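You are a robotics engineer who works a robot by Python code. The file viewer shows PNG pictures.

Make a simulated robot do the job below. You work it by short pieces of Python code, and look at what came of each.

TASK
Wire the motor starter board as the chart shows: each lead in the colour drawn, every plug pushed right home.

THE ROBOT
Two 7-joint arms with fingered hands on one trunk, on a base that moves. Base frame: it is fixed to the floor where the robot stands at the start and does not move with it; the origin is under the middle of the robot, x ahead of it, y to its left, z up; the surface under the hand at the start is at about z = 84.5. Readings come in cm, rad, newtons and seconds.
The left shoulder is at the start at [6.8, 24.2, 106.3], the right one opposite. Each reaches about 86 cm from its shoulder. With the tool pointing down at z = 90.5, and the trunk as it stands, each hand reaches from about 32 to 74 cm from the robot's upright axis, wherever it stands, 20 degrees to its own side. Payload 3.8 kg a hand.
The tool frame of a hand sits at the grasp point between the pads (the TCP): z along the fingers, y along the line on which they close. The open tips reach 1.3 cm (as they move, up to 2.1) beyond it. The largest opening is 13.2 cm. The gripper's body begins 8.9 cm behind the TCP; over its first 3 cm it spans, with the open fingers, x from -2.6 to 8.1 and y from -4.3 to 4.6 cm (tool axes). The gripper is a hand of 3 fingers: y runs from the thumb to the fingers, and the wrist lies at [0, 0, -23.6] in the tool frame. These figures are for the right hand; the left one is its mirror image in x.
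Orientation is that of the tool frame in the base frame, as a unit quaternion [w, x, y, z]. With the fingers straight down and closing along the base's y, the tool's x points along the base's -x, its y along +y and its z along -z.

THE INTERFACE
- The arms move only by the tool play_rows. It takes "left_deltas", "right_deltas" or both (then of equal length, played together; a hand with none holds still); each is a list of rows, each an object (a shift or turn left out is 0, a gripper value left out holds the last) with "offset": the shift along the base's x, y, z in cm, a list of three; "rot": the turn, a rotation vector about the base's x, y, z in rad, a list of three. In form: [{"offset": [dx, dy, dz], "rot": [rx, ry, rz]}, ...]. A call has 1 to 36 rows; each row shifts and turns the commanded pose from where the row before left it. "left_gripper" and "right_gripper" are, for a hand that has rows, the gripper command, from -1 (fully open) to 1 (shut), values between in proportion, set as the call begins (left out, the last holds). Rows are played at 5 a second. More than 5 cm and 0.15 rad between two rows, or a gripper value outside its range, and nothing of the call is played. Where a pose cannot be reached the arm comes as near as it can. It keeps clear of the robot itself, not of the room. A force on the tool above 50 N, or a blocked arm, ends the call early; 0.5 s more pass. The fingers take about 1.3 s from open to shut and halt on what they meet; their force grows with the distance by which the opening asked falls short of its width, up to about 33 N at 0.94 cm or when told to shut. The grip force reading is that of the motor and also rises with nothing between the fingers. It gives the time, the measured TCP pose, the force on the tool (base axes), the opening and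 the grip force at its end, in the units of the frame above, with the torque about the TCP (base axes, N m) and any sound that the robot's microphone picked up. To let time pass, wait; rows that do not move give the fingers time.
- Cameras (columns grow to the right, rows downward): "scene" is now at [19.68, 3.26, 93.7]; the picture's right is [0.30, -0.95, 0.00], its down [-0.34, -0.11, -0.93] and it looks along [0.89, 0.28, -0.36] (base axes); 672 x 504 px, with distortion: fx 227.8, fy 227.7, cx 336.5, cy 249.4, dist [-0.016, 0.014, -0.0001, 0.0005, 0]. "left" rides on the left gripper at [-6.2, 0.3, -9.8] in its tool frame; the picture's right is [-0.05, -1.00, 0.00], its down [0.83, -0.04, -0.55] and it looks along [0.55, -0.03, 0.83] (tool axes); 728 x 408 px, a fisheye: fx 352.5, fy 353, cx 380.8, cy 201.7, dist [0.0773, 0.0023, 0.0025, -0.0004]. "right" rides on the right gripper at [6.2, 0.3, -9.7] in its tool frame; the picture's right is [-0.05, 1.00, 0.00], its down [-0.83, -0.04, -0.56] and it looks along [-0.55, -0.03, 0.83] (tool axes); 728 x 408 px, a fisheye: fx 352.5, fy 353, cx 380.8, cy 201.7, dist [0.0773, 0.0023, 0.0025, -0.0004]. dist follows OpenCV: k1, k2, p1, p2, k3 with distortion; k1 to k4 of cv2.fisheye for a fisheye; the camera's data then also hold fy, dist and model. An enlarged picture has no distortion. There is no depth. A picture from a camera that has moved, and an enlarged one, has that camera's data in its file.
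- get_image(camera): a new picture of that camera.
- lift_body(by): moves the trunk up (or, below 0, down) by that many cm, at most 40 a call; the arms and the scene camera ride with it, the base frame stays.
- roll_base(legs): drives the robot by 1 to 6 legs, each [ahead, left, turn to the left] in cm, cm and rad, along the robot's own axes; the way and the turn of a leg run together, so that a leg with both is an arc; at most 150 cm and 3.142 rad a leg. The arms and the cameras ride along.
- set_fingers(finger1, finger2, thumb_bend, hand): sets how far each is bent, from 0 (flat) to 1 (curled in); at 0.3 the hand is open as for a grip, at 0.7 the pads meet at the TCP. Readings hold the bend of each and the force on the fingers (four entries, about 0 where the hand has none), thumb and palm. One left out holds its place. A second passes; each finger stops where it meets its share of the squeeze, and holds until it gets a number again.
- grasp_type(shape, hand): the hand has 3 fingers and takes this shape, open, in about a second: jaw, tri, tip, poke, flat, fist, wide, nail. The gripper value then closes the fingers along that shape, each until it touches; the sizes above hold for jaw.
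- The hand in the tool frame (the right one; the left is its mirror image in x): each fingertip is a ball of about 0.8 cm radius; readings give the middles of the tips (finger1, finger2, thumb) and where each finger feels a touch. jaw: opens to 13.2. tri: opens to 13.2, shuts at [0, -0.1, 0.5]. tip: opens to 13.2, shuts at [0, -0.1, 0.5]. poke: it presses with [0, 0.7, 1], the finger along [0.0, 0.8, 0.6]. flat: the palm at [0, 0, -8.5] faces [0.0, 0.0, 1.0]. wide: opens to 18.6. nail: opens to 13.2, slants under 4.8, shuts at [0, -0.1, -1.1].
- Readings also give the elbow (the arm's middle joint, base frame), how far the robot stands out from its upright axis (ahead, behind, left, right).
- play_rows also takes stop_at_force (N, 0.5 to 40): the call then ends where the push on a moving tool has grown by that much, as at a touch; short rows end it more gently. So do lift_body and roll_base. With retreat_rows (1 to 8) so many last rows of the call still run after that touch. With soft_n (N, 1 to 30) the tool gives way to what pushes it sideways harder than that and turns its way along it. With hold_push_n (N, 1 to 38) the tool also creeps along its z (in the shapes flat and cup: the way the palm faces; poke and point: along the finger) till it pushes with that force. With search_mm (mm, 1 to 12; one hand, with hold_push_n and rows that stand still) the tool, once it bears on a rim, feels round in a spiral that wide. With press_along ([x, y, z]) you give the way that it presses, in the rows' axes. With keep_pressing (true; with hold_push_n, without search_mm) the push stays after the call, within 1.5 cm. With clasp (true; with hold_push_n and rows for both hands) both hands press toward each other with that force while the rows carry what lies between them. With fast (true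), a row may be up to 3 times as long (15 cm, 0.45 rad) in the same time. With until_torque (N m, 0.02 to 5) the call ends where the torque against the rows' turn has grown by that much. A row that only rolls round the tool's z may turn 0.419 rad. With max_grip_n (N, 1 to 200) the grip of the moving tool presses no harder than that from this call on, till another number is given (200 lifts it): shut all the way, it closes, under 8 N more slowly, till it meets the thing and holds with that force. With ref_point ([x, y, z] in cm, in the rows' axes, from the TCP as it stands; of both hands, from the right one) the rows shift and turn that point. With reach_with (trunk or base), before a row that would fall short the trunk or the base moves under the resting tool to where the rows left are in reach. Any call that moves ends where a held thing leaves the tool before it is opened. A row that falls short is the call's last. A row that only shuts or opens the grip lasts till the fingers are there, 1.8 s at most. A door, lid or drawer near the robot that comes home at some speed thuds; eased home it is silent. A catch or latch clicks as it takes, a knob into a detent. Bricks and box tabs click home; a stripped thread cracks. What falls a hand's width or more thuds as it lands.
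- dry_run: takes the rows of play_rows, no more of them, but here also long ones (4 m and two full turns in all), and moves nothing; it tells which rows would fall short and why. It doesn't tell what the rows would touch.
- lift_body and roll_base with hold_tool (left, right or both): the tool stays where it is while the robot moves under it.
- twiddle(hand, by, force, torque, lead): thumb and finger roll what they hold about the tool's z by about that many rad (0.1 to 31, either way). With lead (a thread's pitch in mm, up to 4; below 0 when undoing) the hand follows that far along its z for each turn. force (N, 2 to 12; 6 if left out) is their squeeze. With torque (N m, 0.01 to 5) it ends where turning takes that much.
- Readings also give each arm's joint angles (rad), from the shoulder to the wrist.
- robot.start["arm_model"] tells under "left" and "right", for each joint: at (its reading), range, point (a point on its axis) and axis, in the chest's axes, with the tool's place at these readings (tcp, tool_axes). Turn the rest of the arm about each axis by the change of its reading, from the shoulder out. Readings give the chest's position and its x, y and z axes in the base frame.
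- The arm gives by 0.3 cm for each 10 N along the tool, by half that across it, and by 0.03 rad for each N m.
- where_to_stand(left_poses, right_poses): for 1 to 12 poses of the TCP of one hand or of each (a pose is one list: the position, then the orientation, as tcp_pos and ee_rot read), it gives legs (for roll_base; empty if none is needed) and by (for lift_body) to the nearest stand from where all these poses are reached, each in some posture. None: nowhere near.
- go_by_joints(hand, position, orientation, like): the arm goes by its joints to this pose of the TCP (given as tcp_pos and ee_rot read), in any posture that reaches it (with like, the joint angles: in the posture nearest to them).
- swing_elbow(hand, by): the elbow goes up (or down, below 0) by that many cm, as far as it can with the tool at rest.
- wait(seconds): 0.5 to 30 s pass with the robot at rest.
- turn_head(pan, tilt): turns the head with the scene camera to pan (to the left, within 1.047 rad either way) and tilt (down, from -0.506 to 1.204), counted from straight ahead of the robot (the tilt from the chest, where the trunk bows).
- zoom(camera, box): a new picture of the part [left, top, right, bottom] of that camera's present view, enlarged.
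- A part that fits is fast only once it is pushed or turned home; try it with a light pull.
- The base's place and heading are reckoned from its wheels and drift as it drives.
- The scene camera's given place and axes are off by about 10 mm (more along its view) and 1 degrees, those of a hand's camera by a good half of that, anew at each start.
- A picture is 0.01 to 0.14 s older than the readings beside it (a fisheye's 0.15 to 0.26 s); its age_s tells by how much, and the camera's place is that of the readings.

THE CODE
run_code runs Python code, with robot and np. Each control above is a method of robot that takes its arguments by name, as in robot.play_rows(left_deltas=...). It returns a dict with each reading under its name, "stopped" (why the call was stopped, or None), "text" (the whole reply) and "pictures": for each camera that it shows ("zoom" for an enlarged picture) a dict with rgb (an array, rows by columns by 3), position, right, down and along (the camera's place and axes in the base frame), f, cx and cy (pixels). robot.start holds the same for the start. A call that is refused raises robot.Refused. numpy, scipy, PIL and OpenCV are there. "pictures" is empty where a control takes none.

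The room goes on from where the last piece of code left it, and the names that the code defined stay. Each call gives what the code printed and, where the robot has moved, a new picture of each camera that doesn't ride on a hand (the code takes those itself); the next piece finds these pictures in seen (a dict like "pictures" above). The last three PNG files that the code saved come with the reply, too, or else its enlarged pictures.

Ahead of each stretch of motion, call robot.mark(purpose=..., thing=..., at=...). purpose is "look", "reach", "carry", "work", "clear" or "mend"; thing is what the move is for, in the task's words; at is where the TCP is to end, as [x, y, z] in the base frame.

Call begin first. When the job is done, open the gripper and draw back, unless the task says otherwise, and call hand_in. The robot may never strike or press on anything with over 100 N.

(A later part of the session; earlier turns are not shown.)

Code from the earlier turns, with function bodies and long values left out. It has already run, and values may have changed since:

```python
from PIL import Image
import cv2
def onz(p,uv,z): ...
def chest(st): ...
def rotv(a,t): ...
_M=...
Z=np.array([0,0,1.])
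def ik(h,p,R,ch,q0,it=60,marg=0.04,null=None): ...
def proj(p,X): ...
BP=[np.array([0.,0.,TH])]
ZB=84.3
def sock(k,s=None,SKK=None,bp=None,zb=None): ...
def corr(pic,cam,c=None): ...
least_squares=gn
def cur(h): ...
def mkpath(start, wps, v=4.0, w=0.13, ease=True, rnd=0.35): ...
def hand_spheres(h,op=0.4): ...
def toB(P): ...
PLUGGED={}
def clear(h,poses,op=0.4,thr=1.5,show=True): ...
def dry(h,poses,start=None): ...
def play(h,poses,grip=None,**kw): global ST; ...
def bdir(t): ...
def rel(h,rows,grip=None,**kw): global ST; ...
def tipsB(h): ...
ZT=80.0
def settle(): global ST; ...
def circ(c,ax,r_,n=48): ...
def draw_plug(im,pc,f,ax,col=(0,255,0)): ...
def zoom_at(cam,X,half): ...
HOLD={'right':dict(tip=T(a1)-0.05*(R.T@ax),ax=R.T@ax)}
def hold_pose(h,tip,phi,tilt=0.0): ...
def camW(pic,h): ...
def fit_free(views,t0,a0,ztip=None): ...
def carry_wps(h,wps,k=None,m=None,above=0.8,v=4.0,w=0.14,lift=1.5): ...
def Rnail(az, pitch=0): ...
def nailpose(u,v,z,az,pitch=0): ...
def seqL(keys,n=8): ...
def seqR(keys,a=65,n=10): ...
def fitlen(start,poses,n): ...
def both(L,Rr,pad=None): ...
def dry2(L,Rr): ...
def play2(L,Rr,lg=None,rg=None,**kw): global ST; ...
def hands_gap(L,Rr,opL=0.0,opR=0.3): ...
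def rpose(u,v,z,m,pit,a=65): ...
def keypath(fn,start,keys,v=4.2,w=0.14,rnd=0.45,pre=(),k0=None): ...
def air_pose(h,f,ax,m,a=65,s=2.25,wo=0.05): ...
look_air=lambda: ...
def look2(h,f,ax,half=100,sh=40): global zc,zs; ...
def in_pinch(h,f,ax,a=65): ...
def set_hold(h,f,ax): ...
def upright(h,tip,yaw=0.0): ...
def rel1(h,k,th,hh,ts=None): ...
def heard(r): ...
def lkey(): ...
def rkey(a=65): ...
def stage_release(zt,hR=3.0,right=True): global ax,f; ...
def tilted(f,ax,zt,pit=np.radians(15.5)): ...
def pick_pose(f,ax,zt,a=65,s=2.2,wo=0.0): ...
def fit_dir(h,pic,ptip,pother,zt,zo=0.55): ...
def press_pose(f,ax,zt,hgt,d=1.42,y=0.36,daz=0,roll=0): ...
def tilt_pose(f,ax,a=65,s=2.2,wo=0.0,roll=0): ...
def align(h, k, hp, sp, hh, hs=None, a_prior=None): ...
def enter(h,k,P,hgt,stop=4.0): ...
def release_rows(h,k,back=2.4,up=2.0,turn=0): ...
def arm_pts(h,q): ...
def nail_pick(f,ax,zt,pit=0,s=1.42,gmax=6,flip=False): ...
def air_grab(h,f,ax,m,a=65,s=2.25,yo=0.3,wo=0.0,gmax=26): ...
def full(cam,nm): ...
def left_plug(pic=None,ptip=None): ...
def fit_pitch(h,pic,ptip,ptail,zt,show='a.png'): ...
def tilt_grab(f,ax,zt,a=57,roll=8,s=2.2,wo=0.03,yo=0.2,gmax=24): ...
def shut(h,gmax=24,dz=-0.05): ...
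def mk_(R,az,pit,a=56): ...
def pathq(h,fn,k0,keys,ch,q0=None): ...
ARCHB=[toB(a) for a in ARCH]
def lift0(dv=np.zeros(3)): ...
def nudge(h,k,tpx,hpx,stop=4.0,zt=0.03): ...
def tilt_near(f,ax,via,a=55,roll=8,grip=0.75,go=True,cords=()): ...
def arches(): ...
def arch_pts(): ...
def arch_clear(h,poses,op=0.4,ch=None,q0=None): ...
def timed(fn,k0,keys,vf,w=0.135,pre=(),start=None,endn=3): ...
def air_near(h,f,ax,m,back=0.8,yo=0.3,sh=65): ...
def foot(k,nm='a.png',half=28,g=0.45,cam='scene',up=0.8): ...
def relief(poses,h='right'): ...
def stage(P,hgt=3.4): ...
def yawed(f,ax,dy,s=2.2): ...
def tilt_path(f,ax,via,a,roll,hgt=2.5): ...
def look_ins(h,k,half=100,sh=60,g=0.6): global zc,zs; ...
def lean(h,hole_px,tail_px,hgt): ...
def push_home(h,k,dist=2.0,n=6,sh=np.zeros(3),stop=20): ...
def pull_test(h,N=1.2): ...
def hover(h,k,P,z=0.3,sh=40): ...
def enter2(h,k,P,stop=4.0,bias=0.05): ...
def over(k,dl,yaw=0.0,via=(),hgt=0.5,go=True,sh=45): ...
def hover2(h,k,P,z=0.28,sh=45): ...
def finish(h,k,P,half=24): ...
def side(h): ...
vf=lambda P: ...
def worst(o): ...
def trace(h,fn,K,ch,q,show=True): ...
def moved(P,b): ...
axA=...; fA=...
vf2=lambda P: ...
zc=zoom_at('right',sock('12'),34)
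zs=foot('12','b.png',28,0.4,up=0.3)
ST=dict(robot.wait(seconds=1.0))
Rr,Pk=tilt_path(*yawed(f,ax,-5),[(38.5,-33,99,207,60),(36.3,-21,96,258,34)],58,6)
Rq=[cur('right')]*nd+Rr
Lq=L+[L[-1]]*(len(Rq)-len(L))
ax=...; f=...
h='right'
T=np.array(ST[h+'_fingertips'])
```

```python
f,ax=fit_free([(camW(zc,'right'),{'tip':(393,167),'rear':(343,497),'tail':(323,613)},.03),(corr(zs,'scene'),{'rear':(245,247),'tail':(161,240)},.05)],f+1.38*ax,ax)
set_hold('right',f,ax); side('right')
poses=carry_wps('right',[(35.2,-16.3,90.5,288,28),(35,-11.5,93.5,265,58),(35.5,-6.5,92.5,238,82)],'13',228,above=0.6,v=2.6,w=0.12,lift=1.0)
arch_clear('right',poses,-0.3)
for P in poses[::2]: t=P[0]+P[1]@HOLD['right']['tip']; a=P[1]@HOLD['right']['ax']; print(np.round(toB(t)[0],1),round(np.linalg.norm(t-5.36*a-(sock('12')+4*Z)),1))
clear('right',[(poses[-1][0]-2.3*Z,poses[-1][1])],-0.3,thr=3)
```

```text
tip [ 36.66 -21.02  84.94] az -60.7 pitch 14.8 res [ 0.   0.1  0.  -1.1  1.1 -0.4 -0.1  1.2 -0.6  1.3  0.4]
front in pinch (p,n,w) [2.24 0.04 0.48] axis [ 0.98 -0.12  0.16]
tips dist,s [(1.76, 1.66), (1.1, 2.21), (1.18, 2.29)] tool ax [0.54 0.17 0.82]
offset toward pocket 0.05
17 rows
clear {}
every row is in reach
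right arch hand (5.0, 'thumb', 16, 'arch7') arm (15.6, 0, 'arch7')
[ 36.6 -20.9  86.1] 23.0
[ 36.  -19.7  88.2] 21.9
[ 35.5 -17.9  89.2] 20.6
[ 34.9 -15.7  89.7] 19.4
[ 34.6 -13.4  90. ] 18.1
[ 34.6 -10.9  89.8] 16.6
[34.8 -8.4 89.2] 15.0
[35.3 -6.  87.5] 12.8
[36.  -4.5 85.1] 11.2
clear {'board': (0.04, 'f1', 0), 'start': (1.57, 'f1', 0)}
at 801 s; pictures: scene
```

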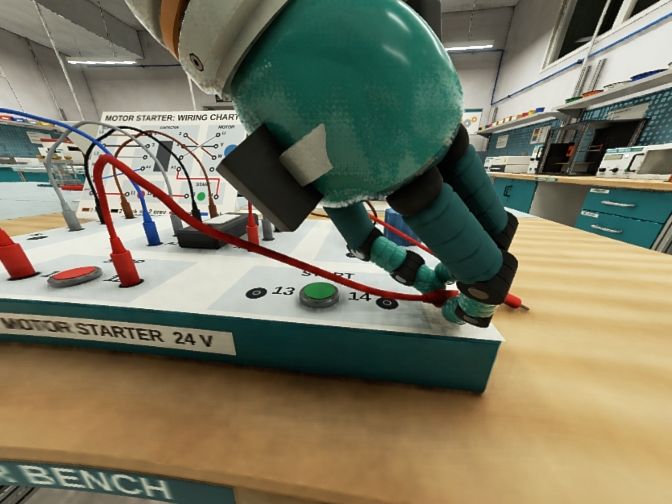

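```python
def tipcirc(pic,pc,h='right'):
    im=(255*(pic['rgb']/255.)**0.55).astype(np.uint8); p,R=cur(h)
    for T in ST[h+'_fingertips']:
        c=p+R@np.array(T); n=c-pc['position']; n/=np.linalg.norm(n); cv2.polylines(im,[np.int32(proj(pc,circ(c,n,0.8))*16)],True,(255,0,255),1,cv2.LINE_AA,4)
    return im
zs=zoom_at('scene',f-1.9*ax,50); pc=corr(zs,'scene'); Image.fromarray(draw_plug(tipcirc(zs,pc),pc,f,ax)).save('b.png')
zc=zoom_at('right',f-1.5*ax,90); pc=camW(zc,'right'); Image.fromarray(draw_plug(tipcirc(zc,pc),pc,f,ax)).save('a.png')
print(ST.get('right_touch'))
```

```text
[None, [-0.86, 0.78, 0.53], [-0.16, -0.2, 0.3]]
at 801 s; pictures: b.png, a.png
```

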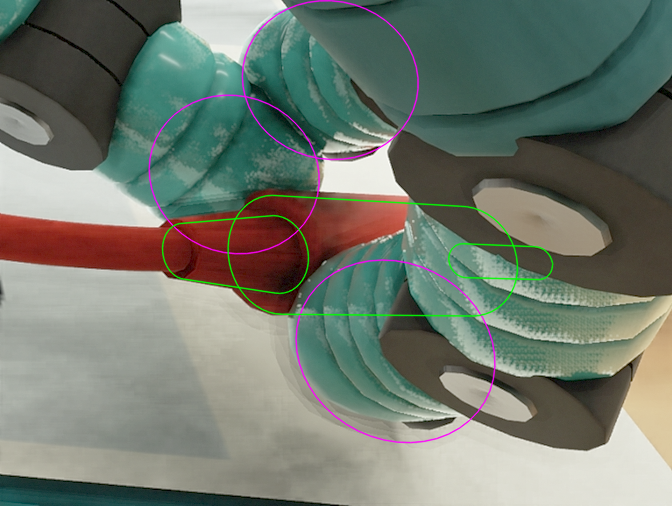

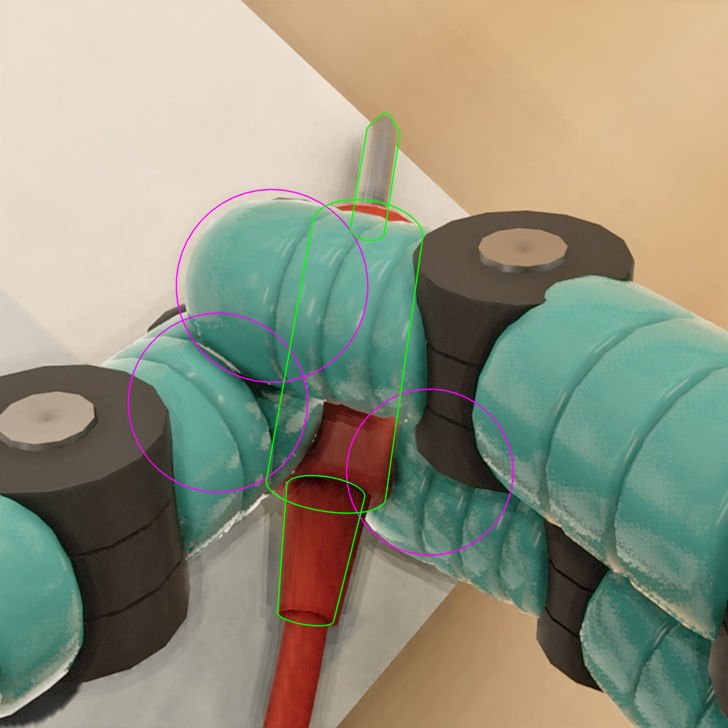

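```python
robot.mark(purpose='carry',thing='plug to socket 13',at=poses[-1][0].tolist())
play('right',poses); settle(); print(ST['right_finger forces'],ST['right_fingertips'],ST.get('right_touch')); look_ins('right','13',100,55)
```

```text
stopped: None t 804.8 err [ 0.17 -0.08 -0.03] 0.003 F [-0.1, -0.7, -0.3] w 0.15 q [ 2.32  0.58 -1.59  2.27  1.05 -0.99 -0.52] elbow [ 32.02 -44.23 118.44]
[0.0, 16.9, 0.1, 0.1, 20.8, 0.1] [[1.13, -0.14, 0.06], [-1.22, 1.22, 0.66], [0.09, -0.71, 0.32]] [None, [-0.96, 0.8, 0.56], [-0.09, -0.28, 0.44]]
tip,front,rear,tail px [[381.0, 241.0], [365.0, 342.0], [328.0, 570.0], [311.0, 681.0]] socket px [404. 204.]
tip,front,rear,tail px [[353.0, 341.0], [340.0, 242.0], [312.0, 25.0], [299.0, -77.0]] socket px [343. 387.]
at 805 s; pictures: scene, a.png, b.png
```

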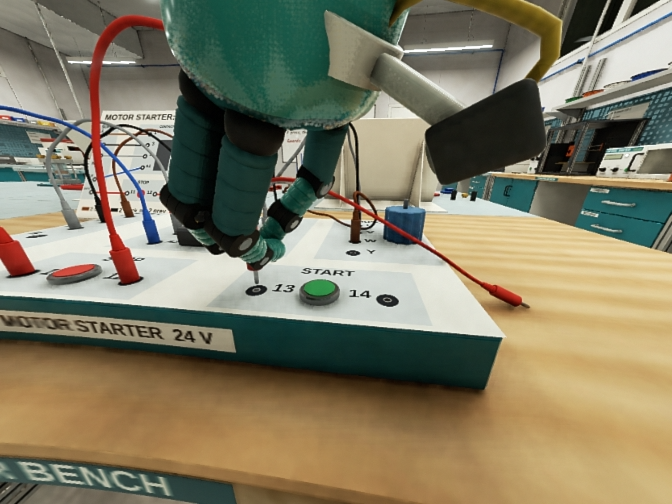

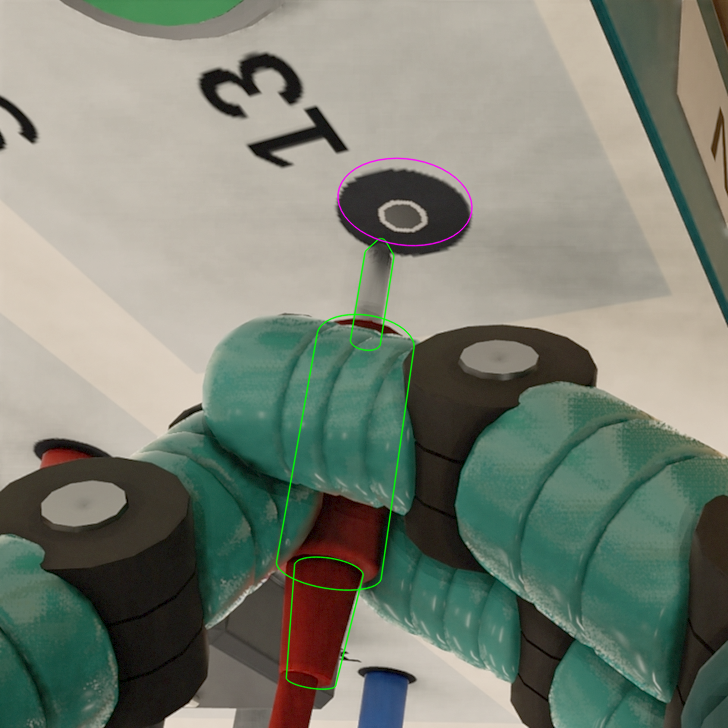

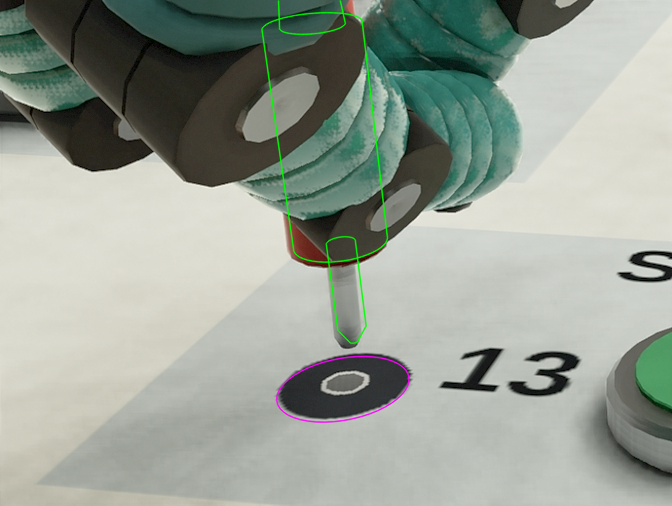

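```python
P,hg=align('right','13',{'tip':(381,239),'rear':(330,570),'tail':(305,680)},{'tip':(348,347),'front':(336,247)},(403,216),(345,383)); print(hg); side('right')
robot.mark(purpose='work',thing='plug into socket 13',at=(P[0]-1.38*Z).tolist())
hover2('right','13',P,z=0.27,sh=55); print(ST['right_finger forces'],ST['right_fingertips'])
```

```text
hole-tip [-0.15  0.09 -0.43] axis [-0.03 -0.02 -1.  ] tilt 1.9 res [ 1.1  1.8 -0.6 -0.4  0.8 -0.8  1.8  0.3  0.7  0.4]
0.4329602464685536
offset toward pocket -0.32
stopped: None t 806.0 posB [35.79 -5.29 88.47] F [-0.4, -0.5, -1.2] w 0.13 ff 23.9 fF [0.2, 17.0, 0.1, 0.0, 20.9, 0.0]
tip,front,rear,tail px [[349.0, 245.0], [332.0, 345.0], [293.0, 569.0], [274.0, 676.0]] socket px [338. 223.]
tip,front,rear,tail px [[350.0, 339.0], [336.0, 240.0], [304.0, 24.0], [289.0, -76.0]] socket px [374. 348.]
[0.0, 16.8, 0.0, 0.0, 20.9, 0.1] [[1.21, -0.17, 0.09], [-1.22, 1.22, 0.66], [0.09, -0.71, 0.32]]
at 807 s; pictures: scene, a.png, b.png
```

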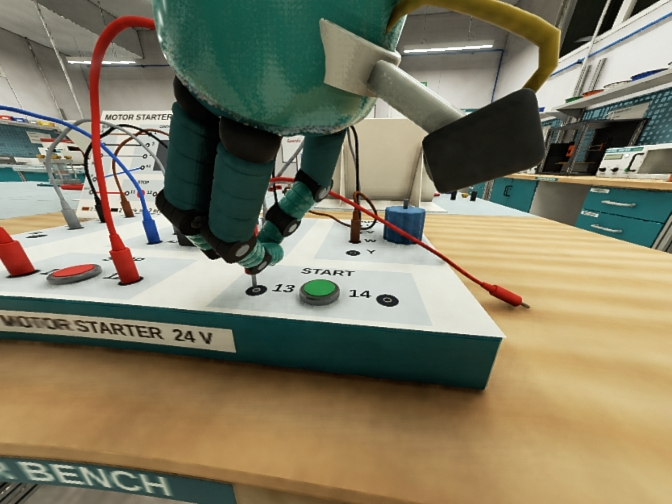

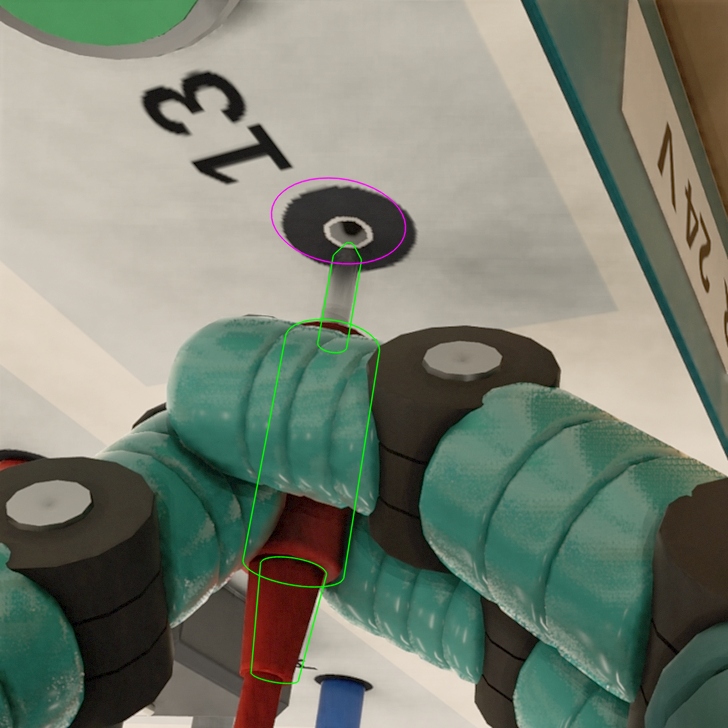

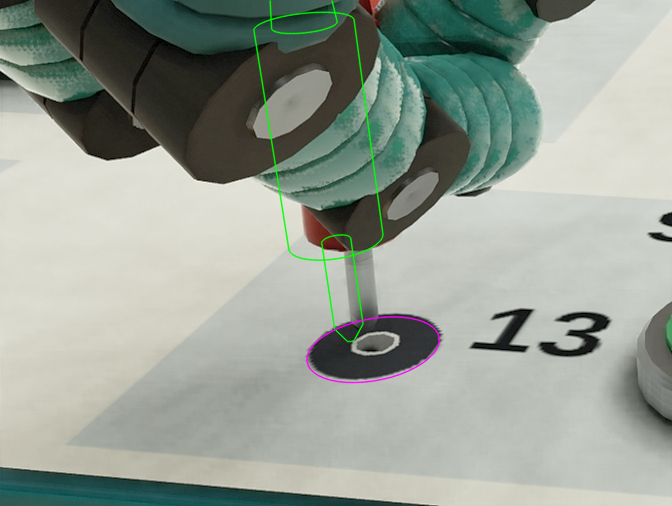

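```python
zc1=zoom_at('right',sock('13')+0.2*Z,34); Image.fromarray((255*(zc1['rgb']/255.)**0.4).astype(np.uint8)).save('a.png')
zs1=foot('13','b.png',24,0.35,up=0.5)
```

```text
at 807 s; pictures: a.png, b.png
```

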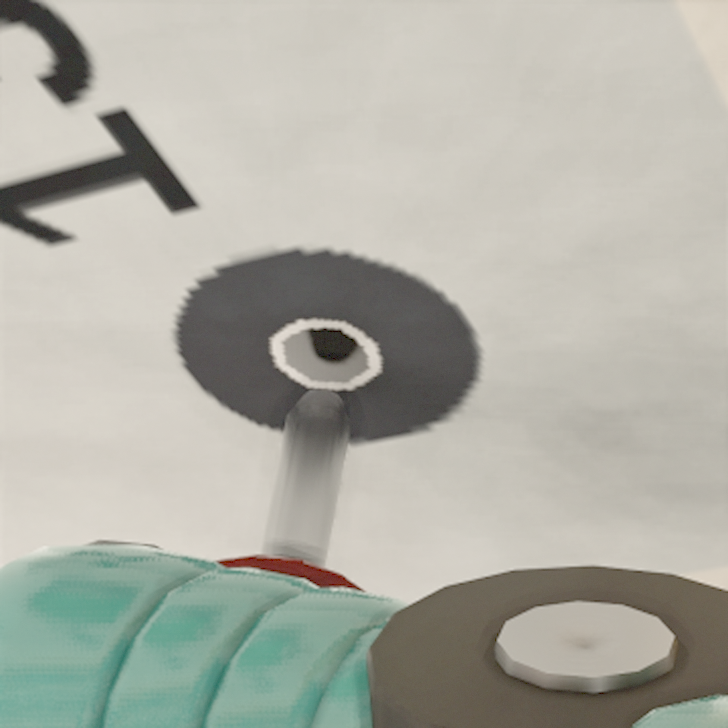

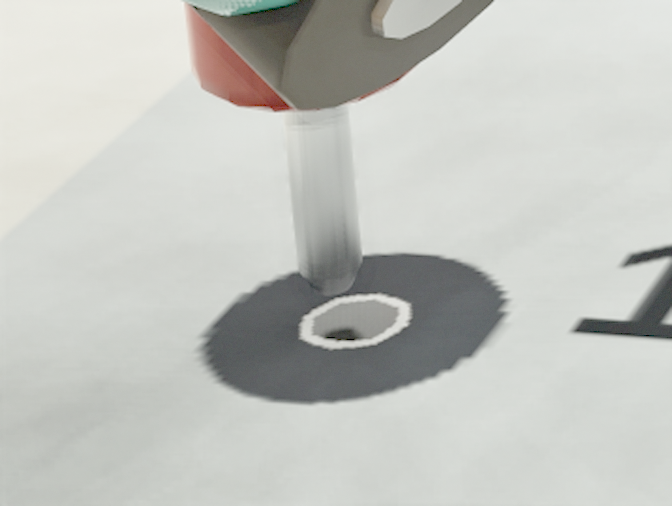

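```python
def tipoff(k,zc1,tp_,hp_,zs1,ts_,hs_):
    V=[]
    for pc,t_,h_ in ((camW(zc1,'right'),tp_,hp_),(corr(zs1,'scene'),ts_,hs_)):
        pc['position']=pc['position']+sock(k)-onz(pc,[h_],ZB)[0]; V.append((pc,t_))
    r=least_squares(lambda x: np.concatenate([(proj(pc,x)[0]-t_)/(pc['f']/np.linalg.norm(x-pc['position'])) for pc,t_ in V]),sock(k)+0.2*Z)
    d=sock(k)-r.x; print('hole-tip',rotv(Z,-BP[-1][2])@d,'res',np.round(r.fun,3),'cov',np.round(np.sqrt(np.diag(np.linalg.inv(r.jac.T@r.jac)))*0.025,2)); return d
d=tipoff('13',zc1,(322,399),(327,354),zs1,(334,288),(356,321))
```

```text
Traceback (most recent call last):
  File "code425", line 7, in <module>
    d=tipoff('13',zc1,(322,399),(327,354),zs1,(334,288),(356,321))
  File "code425", line 6, in tipoff
    d=sock(k)-r.x; print('hole-tip',rotv(Z,-BP[-1][2])@d,'res',np.round(r.fun,3),'cov',np.round(np.sqrt(np.diag(np.linalg.inv(r.jac.T@r.jac)))*0.025,2)); return d
                                                                        ^^^^^
AttributeError: '_S' object has no attribute 'fun'
at 807 s; pictures: none, as the robot has not moved
```

```python
def tipoff(k,zc1,tp_,hp_,zs1,ts_,hs_):
    V=[]
    for pc,t_,h_ in ((camW(zc1,'right'),tp_,hp_),(corr(zs1,'scene'),ts_,hs_)):
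        pc['position']=pc['position']+sock(k)-onz(pc,[h_],ZB)[0]; V.append((pc,t_))
    fn=lambda x: np.concatenate([(proj(pc,x)[0]-t_)/(pc['f']/np.linalg.norm(x-pc['position'])) for pc,t_ in V])
    x=sock(k)+0.2*Z
    for _ in range(5):
        J=np.array([(fn(x+1e-3*e)-fn(x))/1e-3 for e in np.eye(3)]).T; x=x-np.linalg.lstsq(J,fn(x),rcond=None)[0]
    d=sock(k)-x; print('hole-tip',rotv(Z,-BP[-1][2])@d,'res',np.round(fn(x),3),'sd',np.round(np.sqrt(np.diag(np.linalg.inv(J.T@J)))*0.025,2)); return d
d=tipoff('13',zc1,(322,399),(327,354),zs1,(334,288),(356,321))
```

```text
hole-tip [-0.08 -0.15 -0.15] res [-0.   -0.01 -0.   -0.  ] sd [0.04 0.05 0.04]
at 807 s; pictures: none, as the robot has not moved
```

```python
def enter3(h,k,d,stop=4.0,gain=0.9):
    hg=-d[2]; dd=d*[1,1,0]*gain; z0=cur(h)[0][2]
    rel(h,[dd,-0.4*hg*Z,-(0.6*hg+0.1)*Z,-0.3*Z,-0.3*Z,-0.3*Z,-0.15*Z],stop_at_force=stop); dep=z0-cur(h)[0][2]-hg; print('depth',round(dep,2)); return dep
dep=enter3('right','13',d); settle(); print(ST['right_fingertips'],ST['right_finger forces']); look_ins('right','13',100,55)
```

```text
stopped: stopped in row 7 (right hand): the force on the tool changed by as much as was asked; the commanded pose now lies on the row's line, as far along as the tool got t 808.4 posB [35.75 -5.36 87.65] F [-0.1, 0.1, -3.4] w 0.12 ff 24.1 fF [0.1, 17.7, 0.0, 0.0, 22.0, 0.0]
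depth 0.67
[[1.21, -0.17, 0.09], [-1.21, 1.22, 0.49], [0.08, -0.83, 0.3]] [0.1, 17.7, 0.0, 0.1, 22.1, 0.0]
tip,front,rear,tail px [[368.0, 252.0], [351.0, 352.0], [312.0, 576.0], [294.0, 683.0]] socket px [348. 291.]
tip,front,rear,tail px [[350.0, 337.0], [336.0, 241.0], [305.0, 32.0], [291.0, -66.0]] socket px [361. 289.]
at 809 s; pictures: scene, a.png, b.png
```

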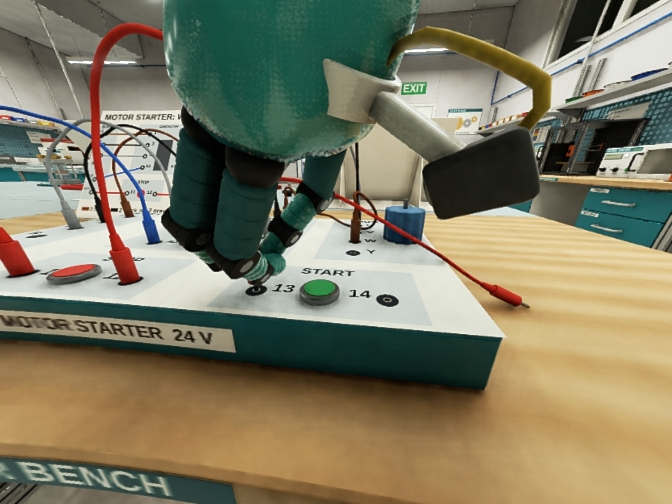

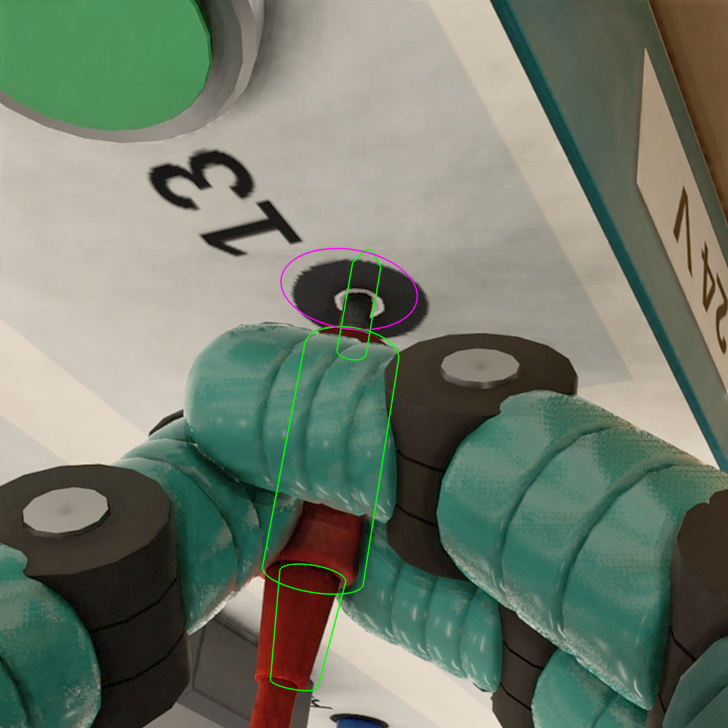

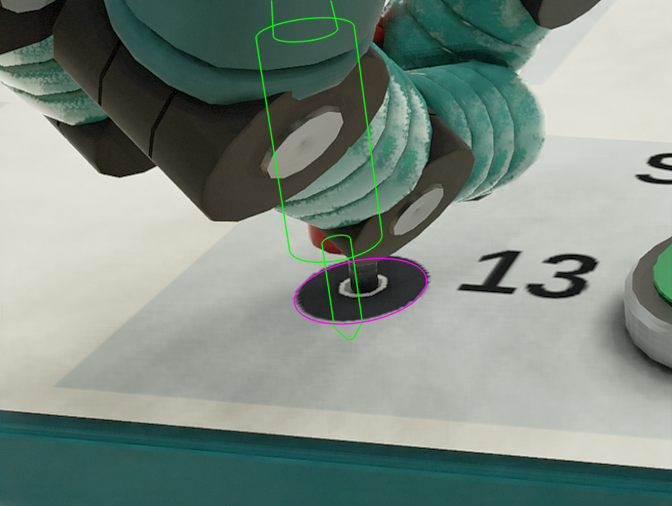

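```python
d=lean('right',(359,304),(282,681),4.68); sh=0.1*bdir(np.radians(48))
ok=push_home('right','13',2.0,sh=sh); foot('13','b.png',30); clear('right',[cur('right')],-0.3,thr=2)
if ok: pull_test('right',2.0)
foot('13','a.png',30)
```

```text
tail offset (u,v) [ 0.16 -0.07]
stopped: None t 810.6 posB [35.83 -5.24 86.76] F [2.2, -4.5, 17.1] w 0.12 ff 31.9 fF [0.0, 25.6, 0.0, 0.0, 37.2, 0.0]
['heard: snap'] down 0.9 [[1.28, -0.24, -0.03], [-1.21, 1.22, 0.49], [0.05, -0.75, 0.31]] [1.63 2.31 2.12]
clear {'board': (0.3, 'f1', 0), 'start': (1.69, 'f1', 0)}
stopped: None t 811.8 posB [35.94 -5.33 87.07] F [-0.6, 1.3, -6.6] w 0.16 ff 32.5 fF [0.0, 20.8, 0.1, 0.0, 28.2, 0.1]
mean [-0.67, 1.11, -6.26] rose 0.31 []
at 812 s; pictures: scene, b.png, a.png
```

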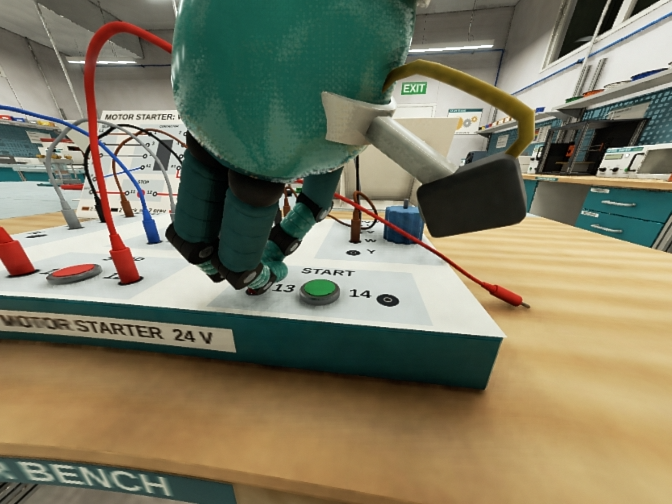

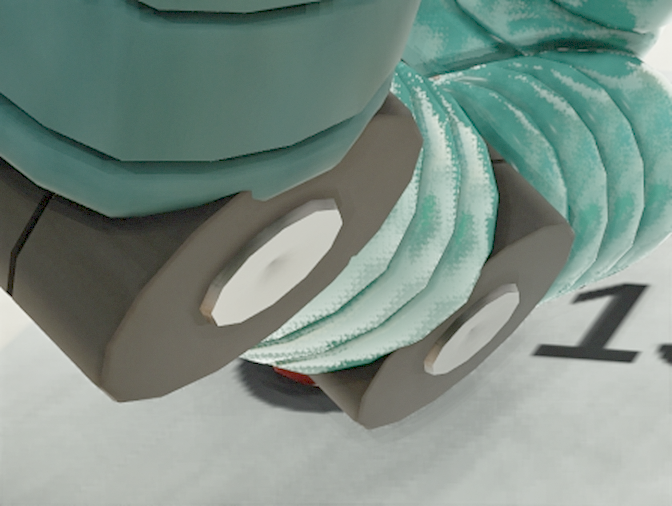

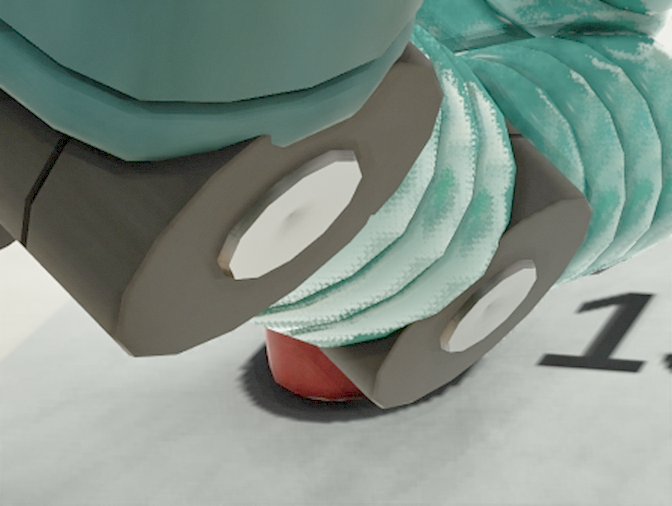

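```python
PLUGGED['13']='red'; h='right'; kR=rkey(); m=kR[3]; print(kR)
ARCHB.append(np.array([(36,6.5,88.5),(35.7,7,93),(35.3,5.5,98),(35.3,1,100),(35.6,-3.5,97.5),(36,-4.7,93),(36,-4.5,88.5)]))
f,ax=fA,axA
pre=release_rows('right','13'); dz=np.array([0,0,-0.32]); pre=[(p+dz,R) for p,R in [cur(h)]+pre]
Pk=tilt_pose(*yawed(f,ax,-4),58,2.2,0,7)
w=[rpose(34,-10,92.5,m,88),rpose(38,-20,95.5,245,62),rpose(42.3,-26,93,258,36),(Pk[0]+6.5*Z,Pk[1]),(Pk[0]+2.5*Z,Pk[1])]
Rr=pre+mkpath(pre[-1],w,v=3.6,w=0.13,rnd=0.45); print(len(Rr))
clear('right',Rr+[Pk],0.4,thr=2.5); 
A_=ARCHB; ARCHB=A_[:-1]; arch_clear('right',Rr+[Pk]); ARCHB=A_[-1:]; arch_clear('right',Rr[5:]+[Pk]); ARCHB=A_
print(dry('right',Rr+[Pk])[:200]); print(np.round(toB(Pk[0]+Pk[1]@np.array([-4.5,0,-13.5]))[0],1),np.round(toB(Pk[0]-23.6*Pk[1][:,2])[0],1))
```

```text
[ 36.28  -4.69  87.03 218.29  99.01]
plug in tool [-0.65  0.33  0.4 ]
20
clear {'table': (0.8, 'f2', 20), 'board': (0.19, 'f1', 1), 'motor': (1.29, 'palm', 20), 'start': (1.75, 'thumb', 2), 'plug13': (0.14, 'f2', 0)}
right arch hand (1.6, 'thumb', 20, 'arch7') arm (5.1, 20, 'arch7')
right arch hand (2.9, 'f2', 0, 'arch0') arm (8.0, 15, 'arch0')
every row is in reach
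right fingertips at the last pose, as now bent (base frame): [[50.4, -15.1, 82.9], [47.9, -14.6, 81.4], [50.1, -14.2, 82.1]]
[ 42.4 -15.6  91. ] [ 43.8 -13.4 101.8]
at 812 s; pictures: scene
```

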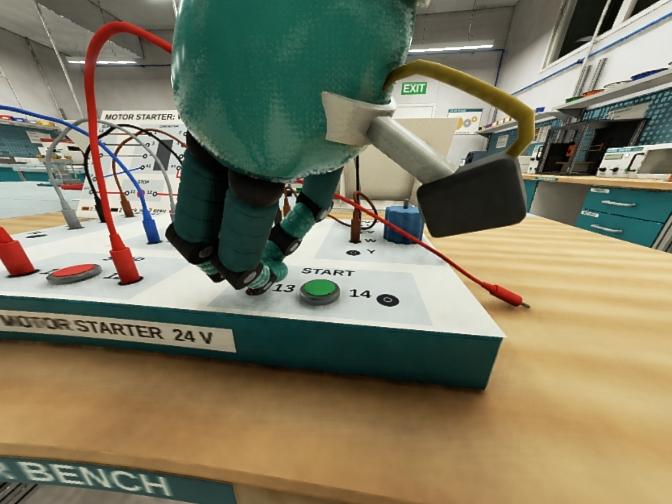

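```python
robot.mark(purpose='clear',thing='plug in socket 13',at=pre[-1][0].tolist())
robot.mark(purpose='reach',thing='free plug of the A1 lead',at=Pk[0].tolist())
r=play('right',Rr,grip=0.73); settle(); print(heard(r)); look2('right',f,ax,100,45); foot('13','c.png',24)
```

```text
stopped: None t 816.4 err [-0.21 -0.09  0.16] 0.004 F [1.7, 0.1, 0.4] w 1.65 q [ 2.34  0.44 -1.81  1.63  1.74 -1.68 -2.11] elbow [ 33.01 -40.52 116.86]
[]
at 817 s; pictures: scene, a.png, b.png, c.png
```

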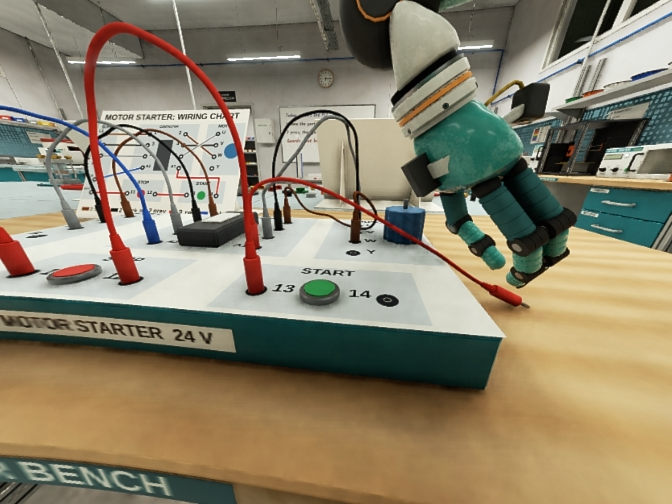

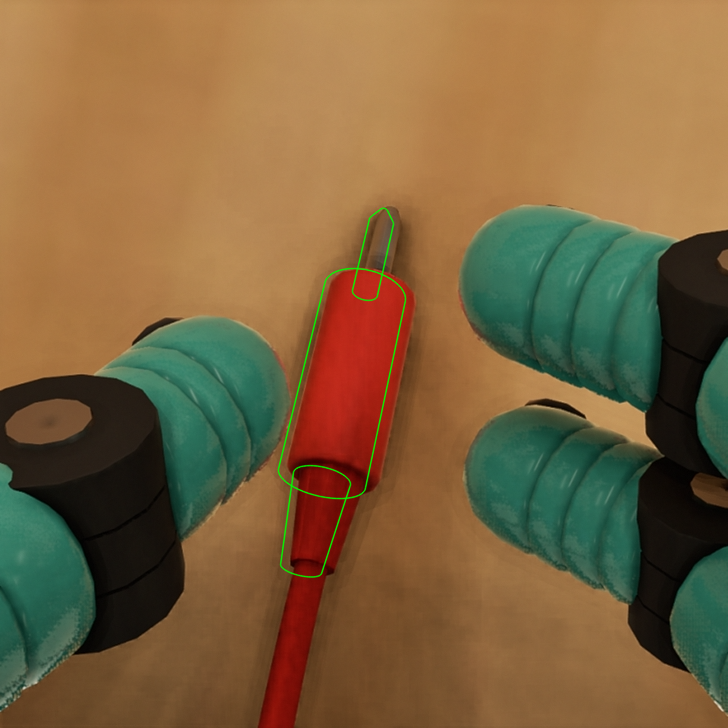

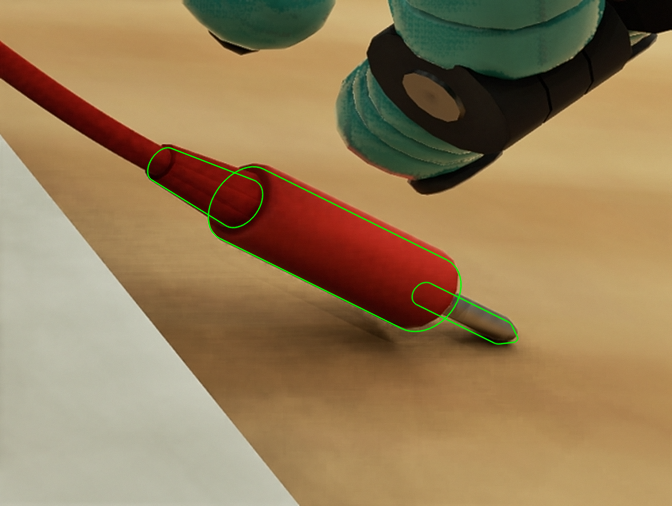

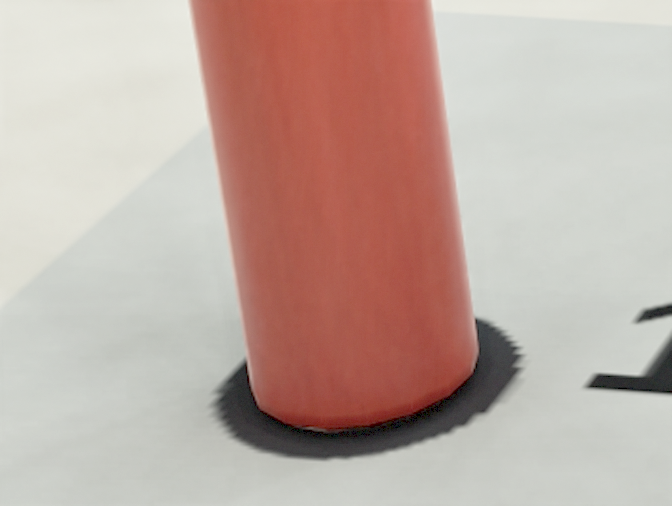

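```python
f,ax=fit_free([(camW(zc,'right'),{'tip':(391,206),'rear':(334,476),'tail':(313,568)},.03),(corr(zs,'scene'),{'tip':(517,336),'rear':(236,200),'tail':(158,162)},.04)],f+1.38*ax,ax,ztip=ZT+0.14)
tilt_grab(*yawed(f,ax,-4),ZT,a=58,roll=6,s=2.28,yo=0.15,wo=0.14)
settle(); look2('right',f,ax,100,45)
```

```text
tip [ 43.4  -29.77  80.22] az -92.3 pitch 23.6 res [ 0.  -1.   1.8 -2.3  2.2 -1.9  1.6  0.9 -0.3  3.1  1.   2.4  0.9  1. ]
shift [ 0.26  0.29 -2.74]
stopped: None t 818.5 err [ 0.1  -0.08 -0.12] 0.005 F [-1.0, 0.2, -0.6] w 1.65 q [ 2.28  0.4  -1.83  1.59  1.7  -1.66 -2.13] elbow [ 33.69 -39.61 114.83]
[2.63 1.32 1.37] [0.1, 0.0, 0.0, 0.0, 0.0, 0.0]
front in pinch (p,n,w) [2.18 0.22 0.28] axis [ 1.  0. -0.]
hand px tip,rear,tail [395.89 209.13 308.19 522.   277.71 630.73]
at 819 s; pictures: scene, a.png, b.png
```

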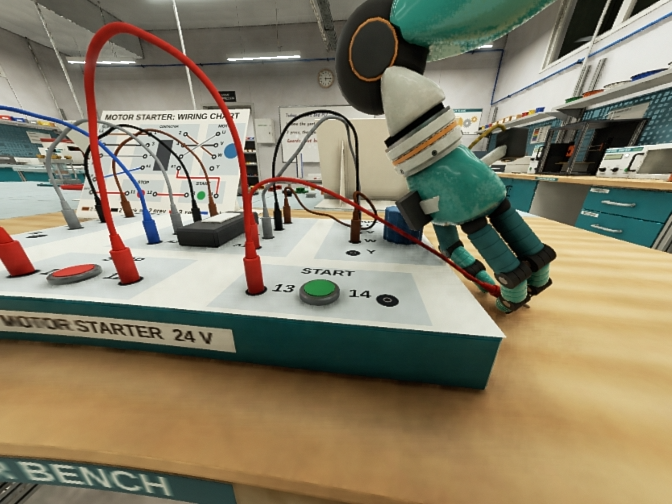

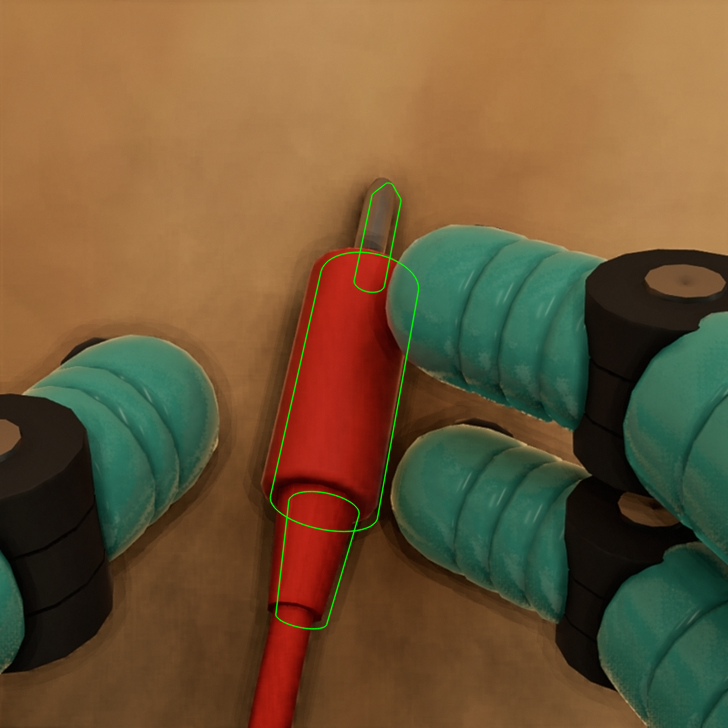

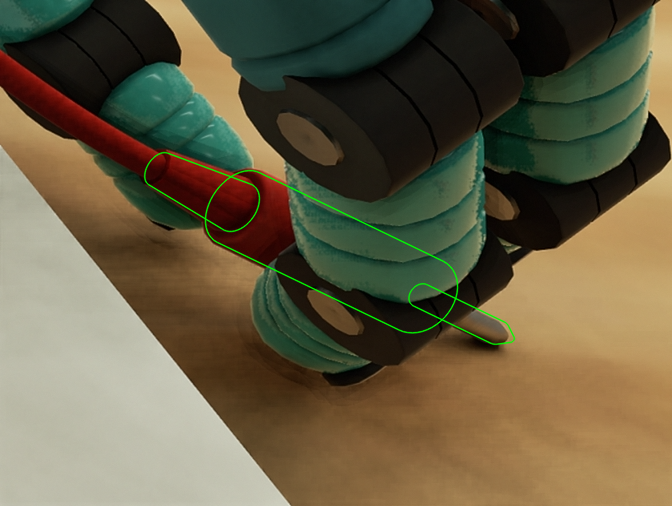

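```python
h='right'
rel(h,[np.zeros(3)],grip=1.0,max_grip_n=24); settle(); settle(); T=np.array(ST[h+'_fingertips']); print(T.tolist(),'span',round(np.linalg.norm(T[1]-T[2]),2),ST[h+'_finger forces'],tipsB(h)[:,2]-ZT,ST.get('right_touch'))
look2('right',f,ax,100,45)
```

```text
stopped: None t 820.1 posB [ 43.86 -26.64  82.08] F [-0.5, -1.1, 2.3] w 0.44 ff 21.3 fF [8.3, 10.4, 0.0, 0.0, 15.5, 0.0]
[[1.21, 0.92, 0.45], [-1.18, 1.02, 0.56], [0.01, -0.72, 0.19]] span 2.14 [11.7, 14.1, 0.0, 0.1, 21.5, 0.0] [2.56 1.2  1.81] [[0.71, 0.81, 1.31], [-0.74, 0.78, 0.43], [-0.09, -0.19, 0.27]]
at 821 s; pictures: scene, a.png, b.png
```

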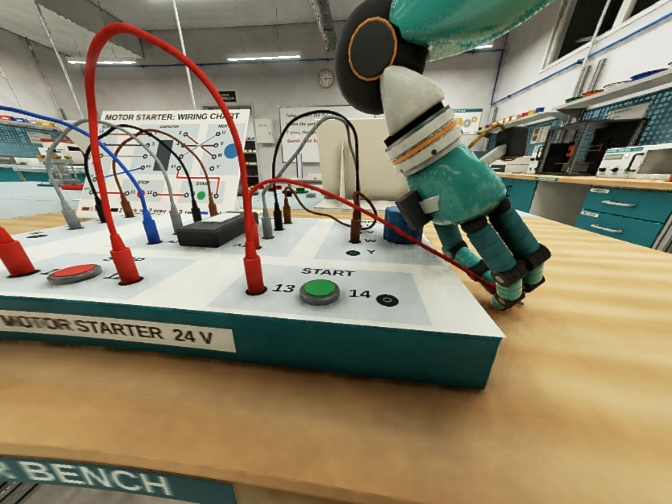

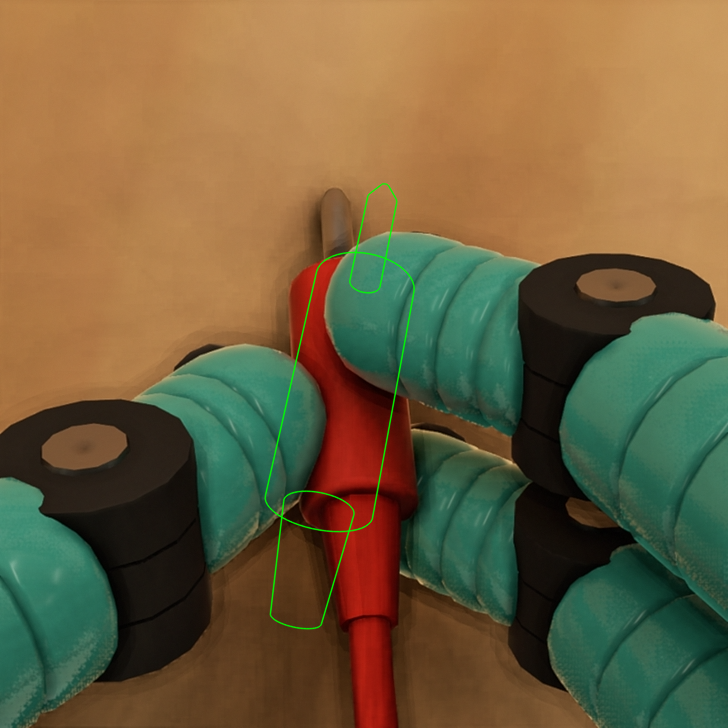

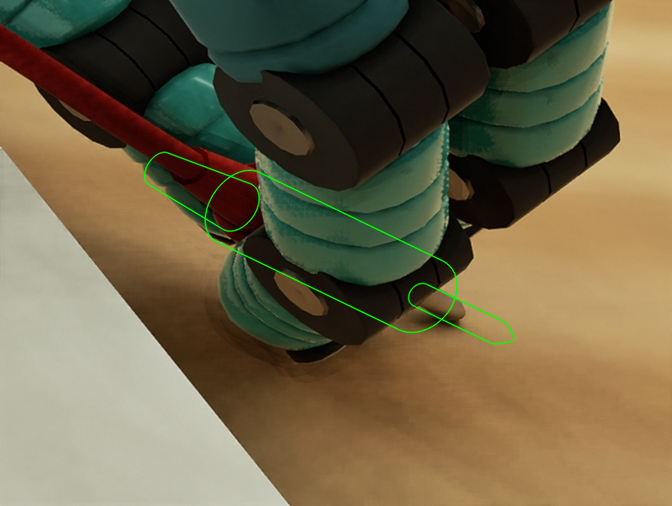

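```python
f,ax=fit_free([(camW(zc,'right'),{'tip':(335,188),'rear':(360,503),'tail':(369,622)},.03),(corr(zs,'scene'),{'tip':(464,315),'tail':(195,163)},.04)],f+1.38*ax,ax)
set_hold('right',f,ax); side('right')
print('     ',' '.join('%4d'%m for m in range(180,300,10)))
o=[];o2=[];o3=[]; D=arch_pts(); C,r_,nm=hand_spheres('right',-0.3)
for m in range(180,300,10):
    P=hold_pose('right',sock('14')-1.7*Z,np.radians(m-180)); c_=clear('right',[P],-0.3,show=False); o.append(c_['start'][0]); o2.append(c_['board'][0]); q,e=ik('right',*P,chest(ST),np.array([2.39,0.8,-1.75,2.32,1.29,-0.83,-1.03]),100); o3.append(np.min(np.minimum(q-_M['right']['rg'][:,0],_M['right']['rg'][:,1]-q))-e)
for nm_,x in (('start',o),('board',o2),('marg ',o3)): print(nm_,' '.join('%4.1f'%v for v in x))
poses=carry_wps('right',[(43,-25.8,87.5,272,32),(40.5,-21.5,92,256,58),(37.3,-16.3,91.5,240,82)],'14',235,above=0.6,v=2.8,w=0.12,lift=1.0)
A_=ARCHB; ARCHB=[a for i,a in enumerate(A_) if i!=7]; arch_clear('right',poses,-0.3); ARCHB=A_
for P in poses[::2]: t=P[0]+P[1]@HOLD['right']['tip']; a=P[1]@HOLD['right']['ax']; print(np.round(toB(t)[0],1),round(np.linalg.norm(t-5.36*a-(sock('A1')+4*Z)),1))
```

```text
tip [ 43.98 -29.58  80.18] az -77.9 pitch 29.2 res [ 0.  -1.2  0.5 -0.7  1.9 -0.6  0.1  1.3  0.3  1.6  0. ]
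front in pinch (p,n,w) [ 1.99 -0.32  0.46] axis [ 0.96 -0.26 -0.03]
tips dist,s [(1.33, 1.19), (1.13, 2.19), (1.17, 1.9)] tool ax [ 0.46 -0.04  0.89]
offset toward pocket 0.44
       180  190  200  210  220  230  240  250  260  270  280  290
start  1.6  1.9  2.0  1.9  1.8  1.8  1.8  1.8  1.8  1.9  2.0  2.1
board  0.1  0.1  0.1  0.1  0.1  0.1  0.1  0.1  0.1  0.1  0.1  0.1
marg   0.2  0.2  0.1  0.1  0.1  0.1  0.2  0.2  0.3  0.4  0.4  0.5
15 rows
clear {'board': (1.27, 'thumb', 0)}
every row is in reach
right arch hand (5.5, 'wrist', 0, 'arch1') arm (5.5, 0, 'arch1')
[ 43.9 -29.5  81.5] 25.4
[ 43.1 -29.1  84.3] 24.7
[ 42.  -27.8  86.5] 23.8
[ 40.6 -25.4  88. ] 22.6
[ 39.2 -22.7  88.8] 21.4
[ 37.8 -19.7  88.6] 19.9
[ 36.5 -16.5  87.6] 18.5
[ 36.  -14.5  85.1] 17.2
at 821 s; pictures: scene
```

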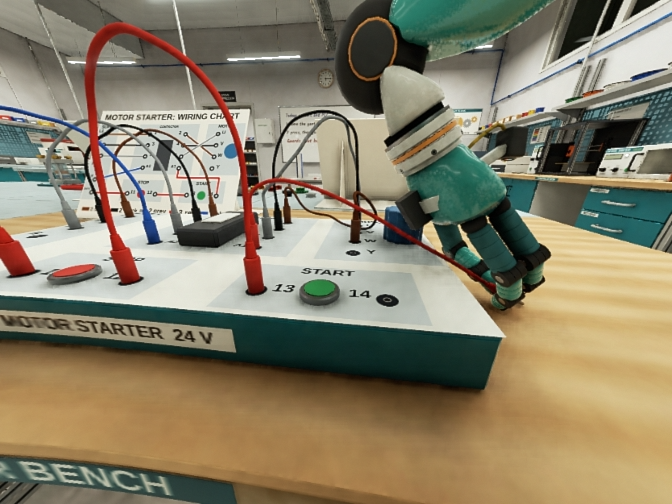

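```python
poses=carry_wps('right',[(43,-25.8,87.5,274,34),(40.5,-21.5,92,262,60),(37.3,-16.3,91.5,250,82)],'14',245,above=0.7,v=2.8,w=0.12,lift=1.0)
robot.mark(purpose='carry',thing='plug to socket 14',at=poses[-1][0].tolist())
play('right',poses); settle(); print(ST['right_finger forces'],ST['right_fingertips'],ST.get('right_touch')); look_ins('right','14',100,62)
```

```text
15 rows
clear {'board': (1.23, 'thumb', 0)}
every row is in reach
stopped: None t 824.6 err [ 0.12  0.1  -0.03] 0.006 F [0.8, 0.5, 0.2] w 0.0 q [ 2.21  0.92 -1.56  2.29  1.45 -0.87 -0.93] elbow [ 27.35 -54.9  117.18]
[0.1, 0.1, 0.0, 0.0, 0.0, 0.0] [[1.16, -0.12, 0.19], [-1.2, 0.21, 0.36], [-0.05, 0.03, 0.14]] None
tip,front,rear,tail px [[332.0, 262.0], [339.0, 356.0], [357.0, 578.0], [367.0, 690.0]] socket px [336. 211.]
tip,front,rear,tail px [[330.0, 336.0], [340.0, 243.0], [361.0, 38.0], [372.0, -59.0]] socket px [331. 386.]
at 825 s; pictures: scene, a.png, b.png
```

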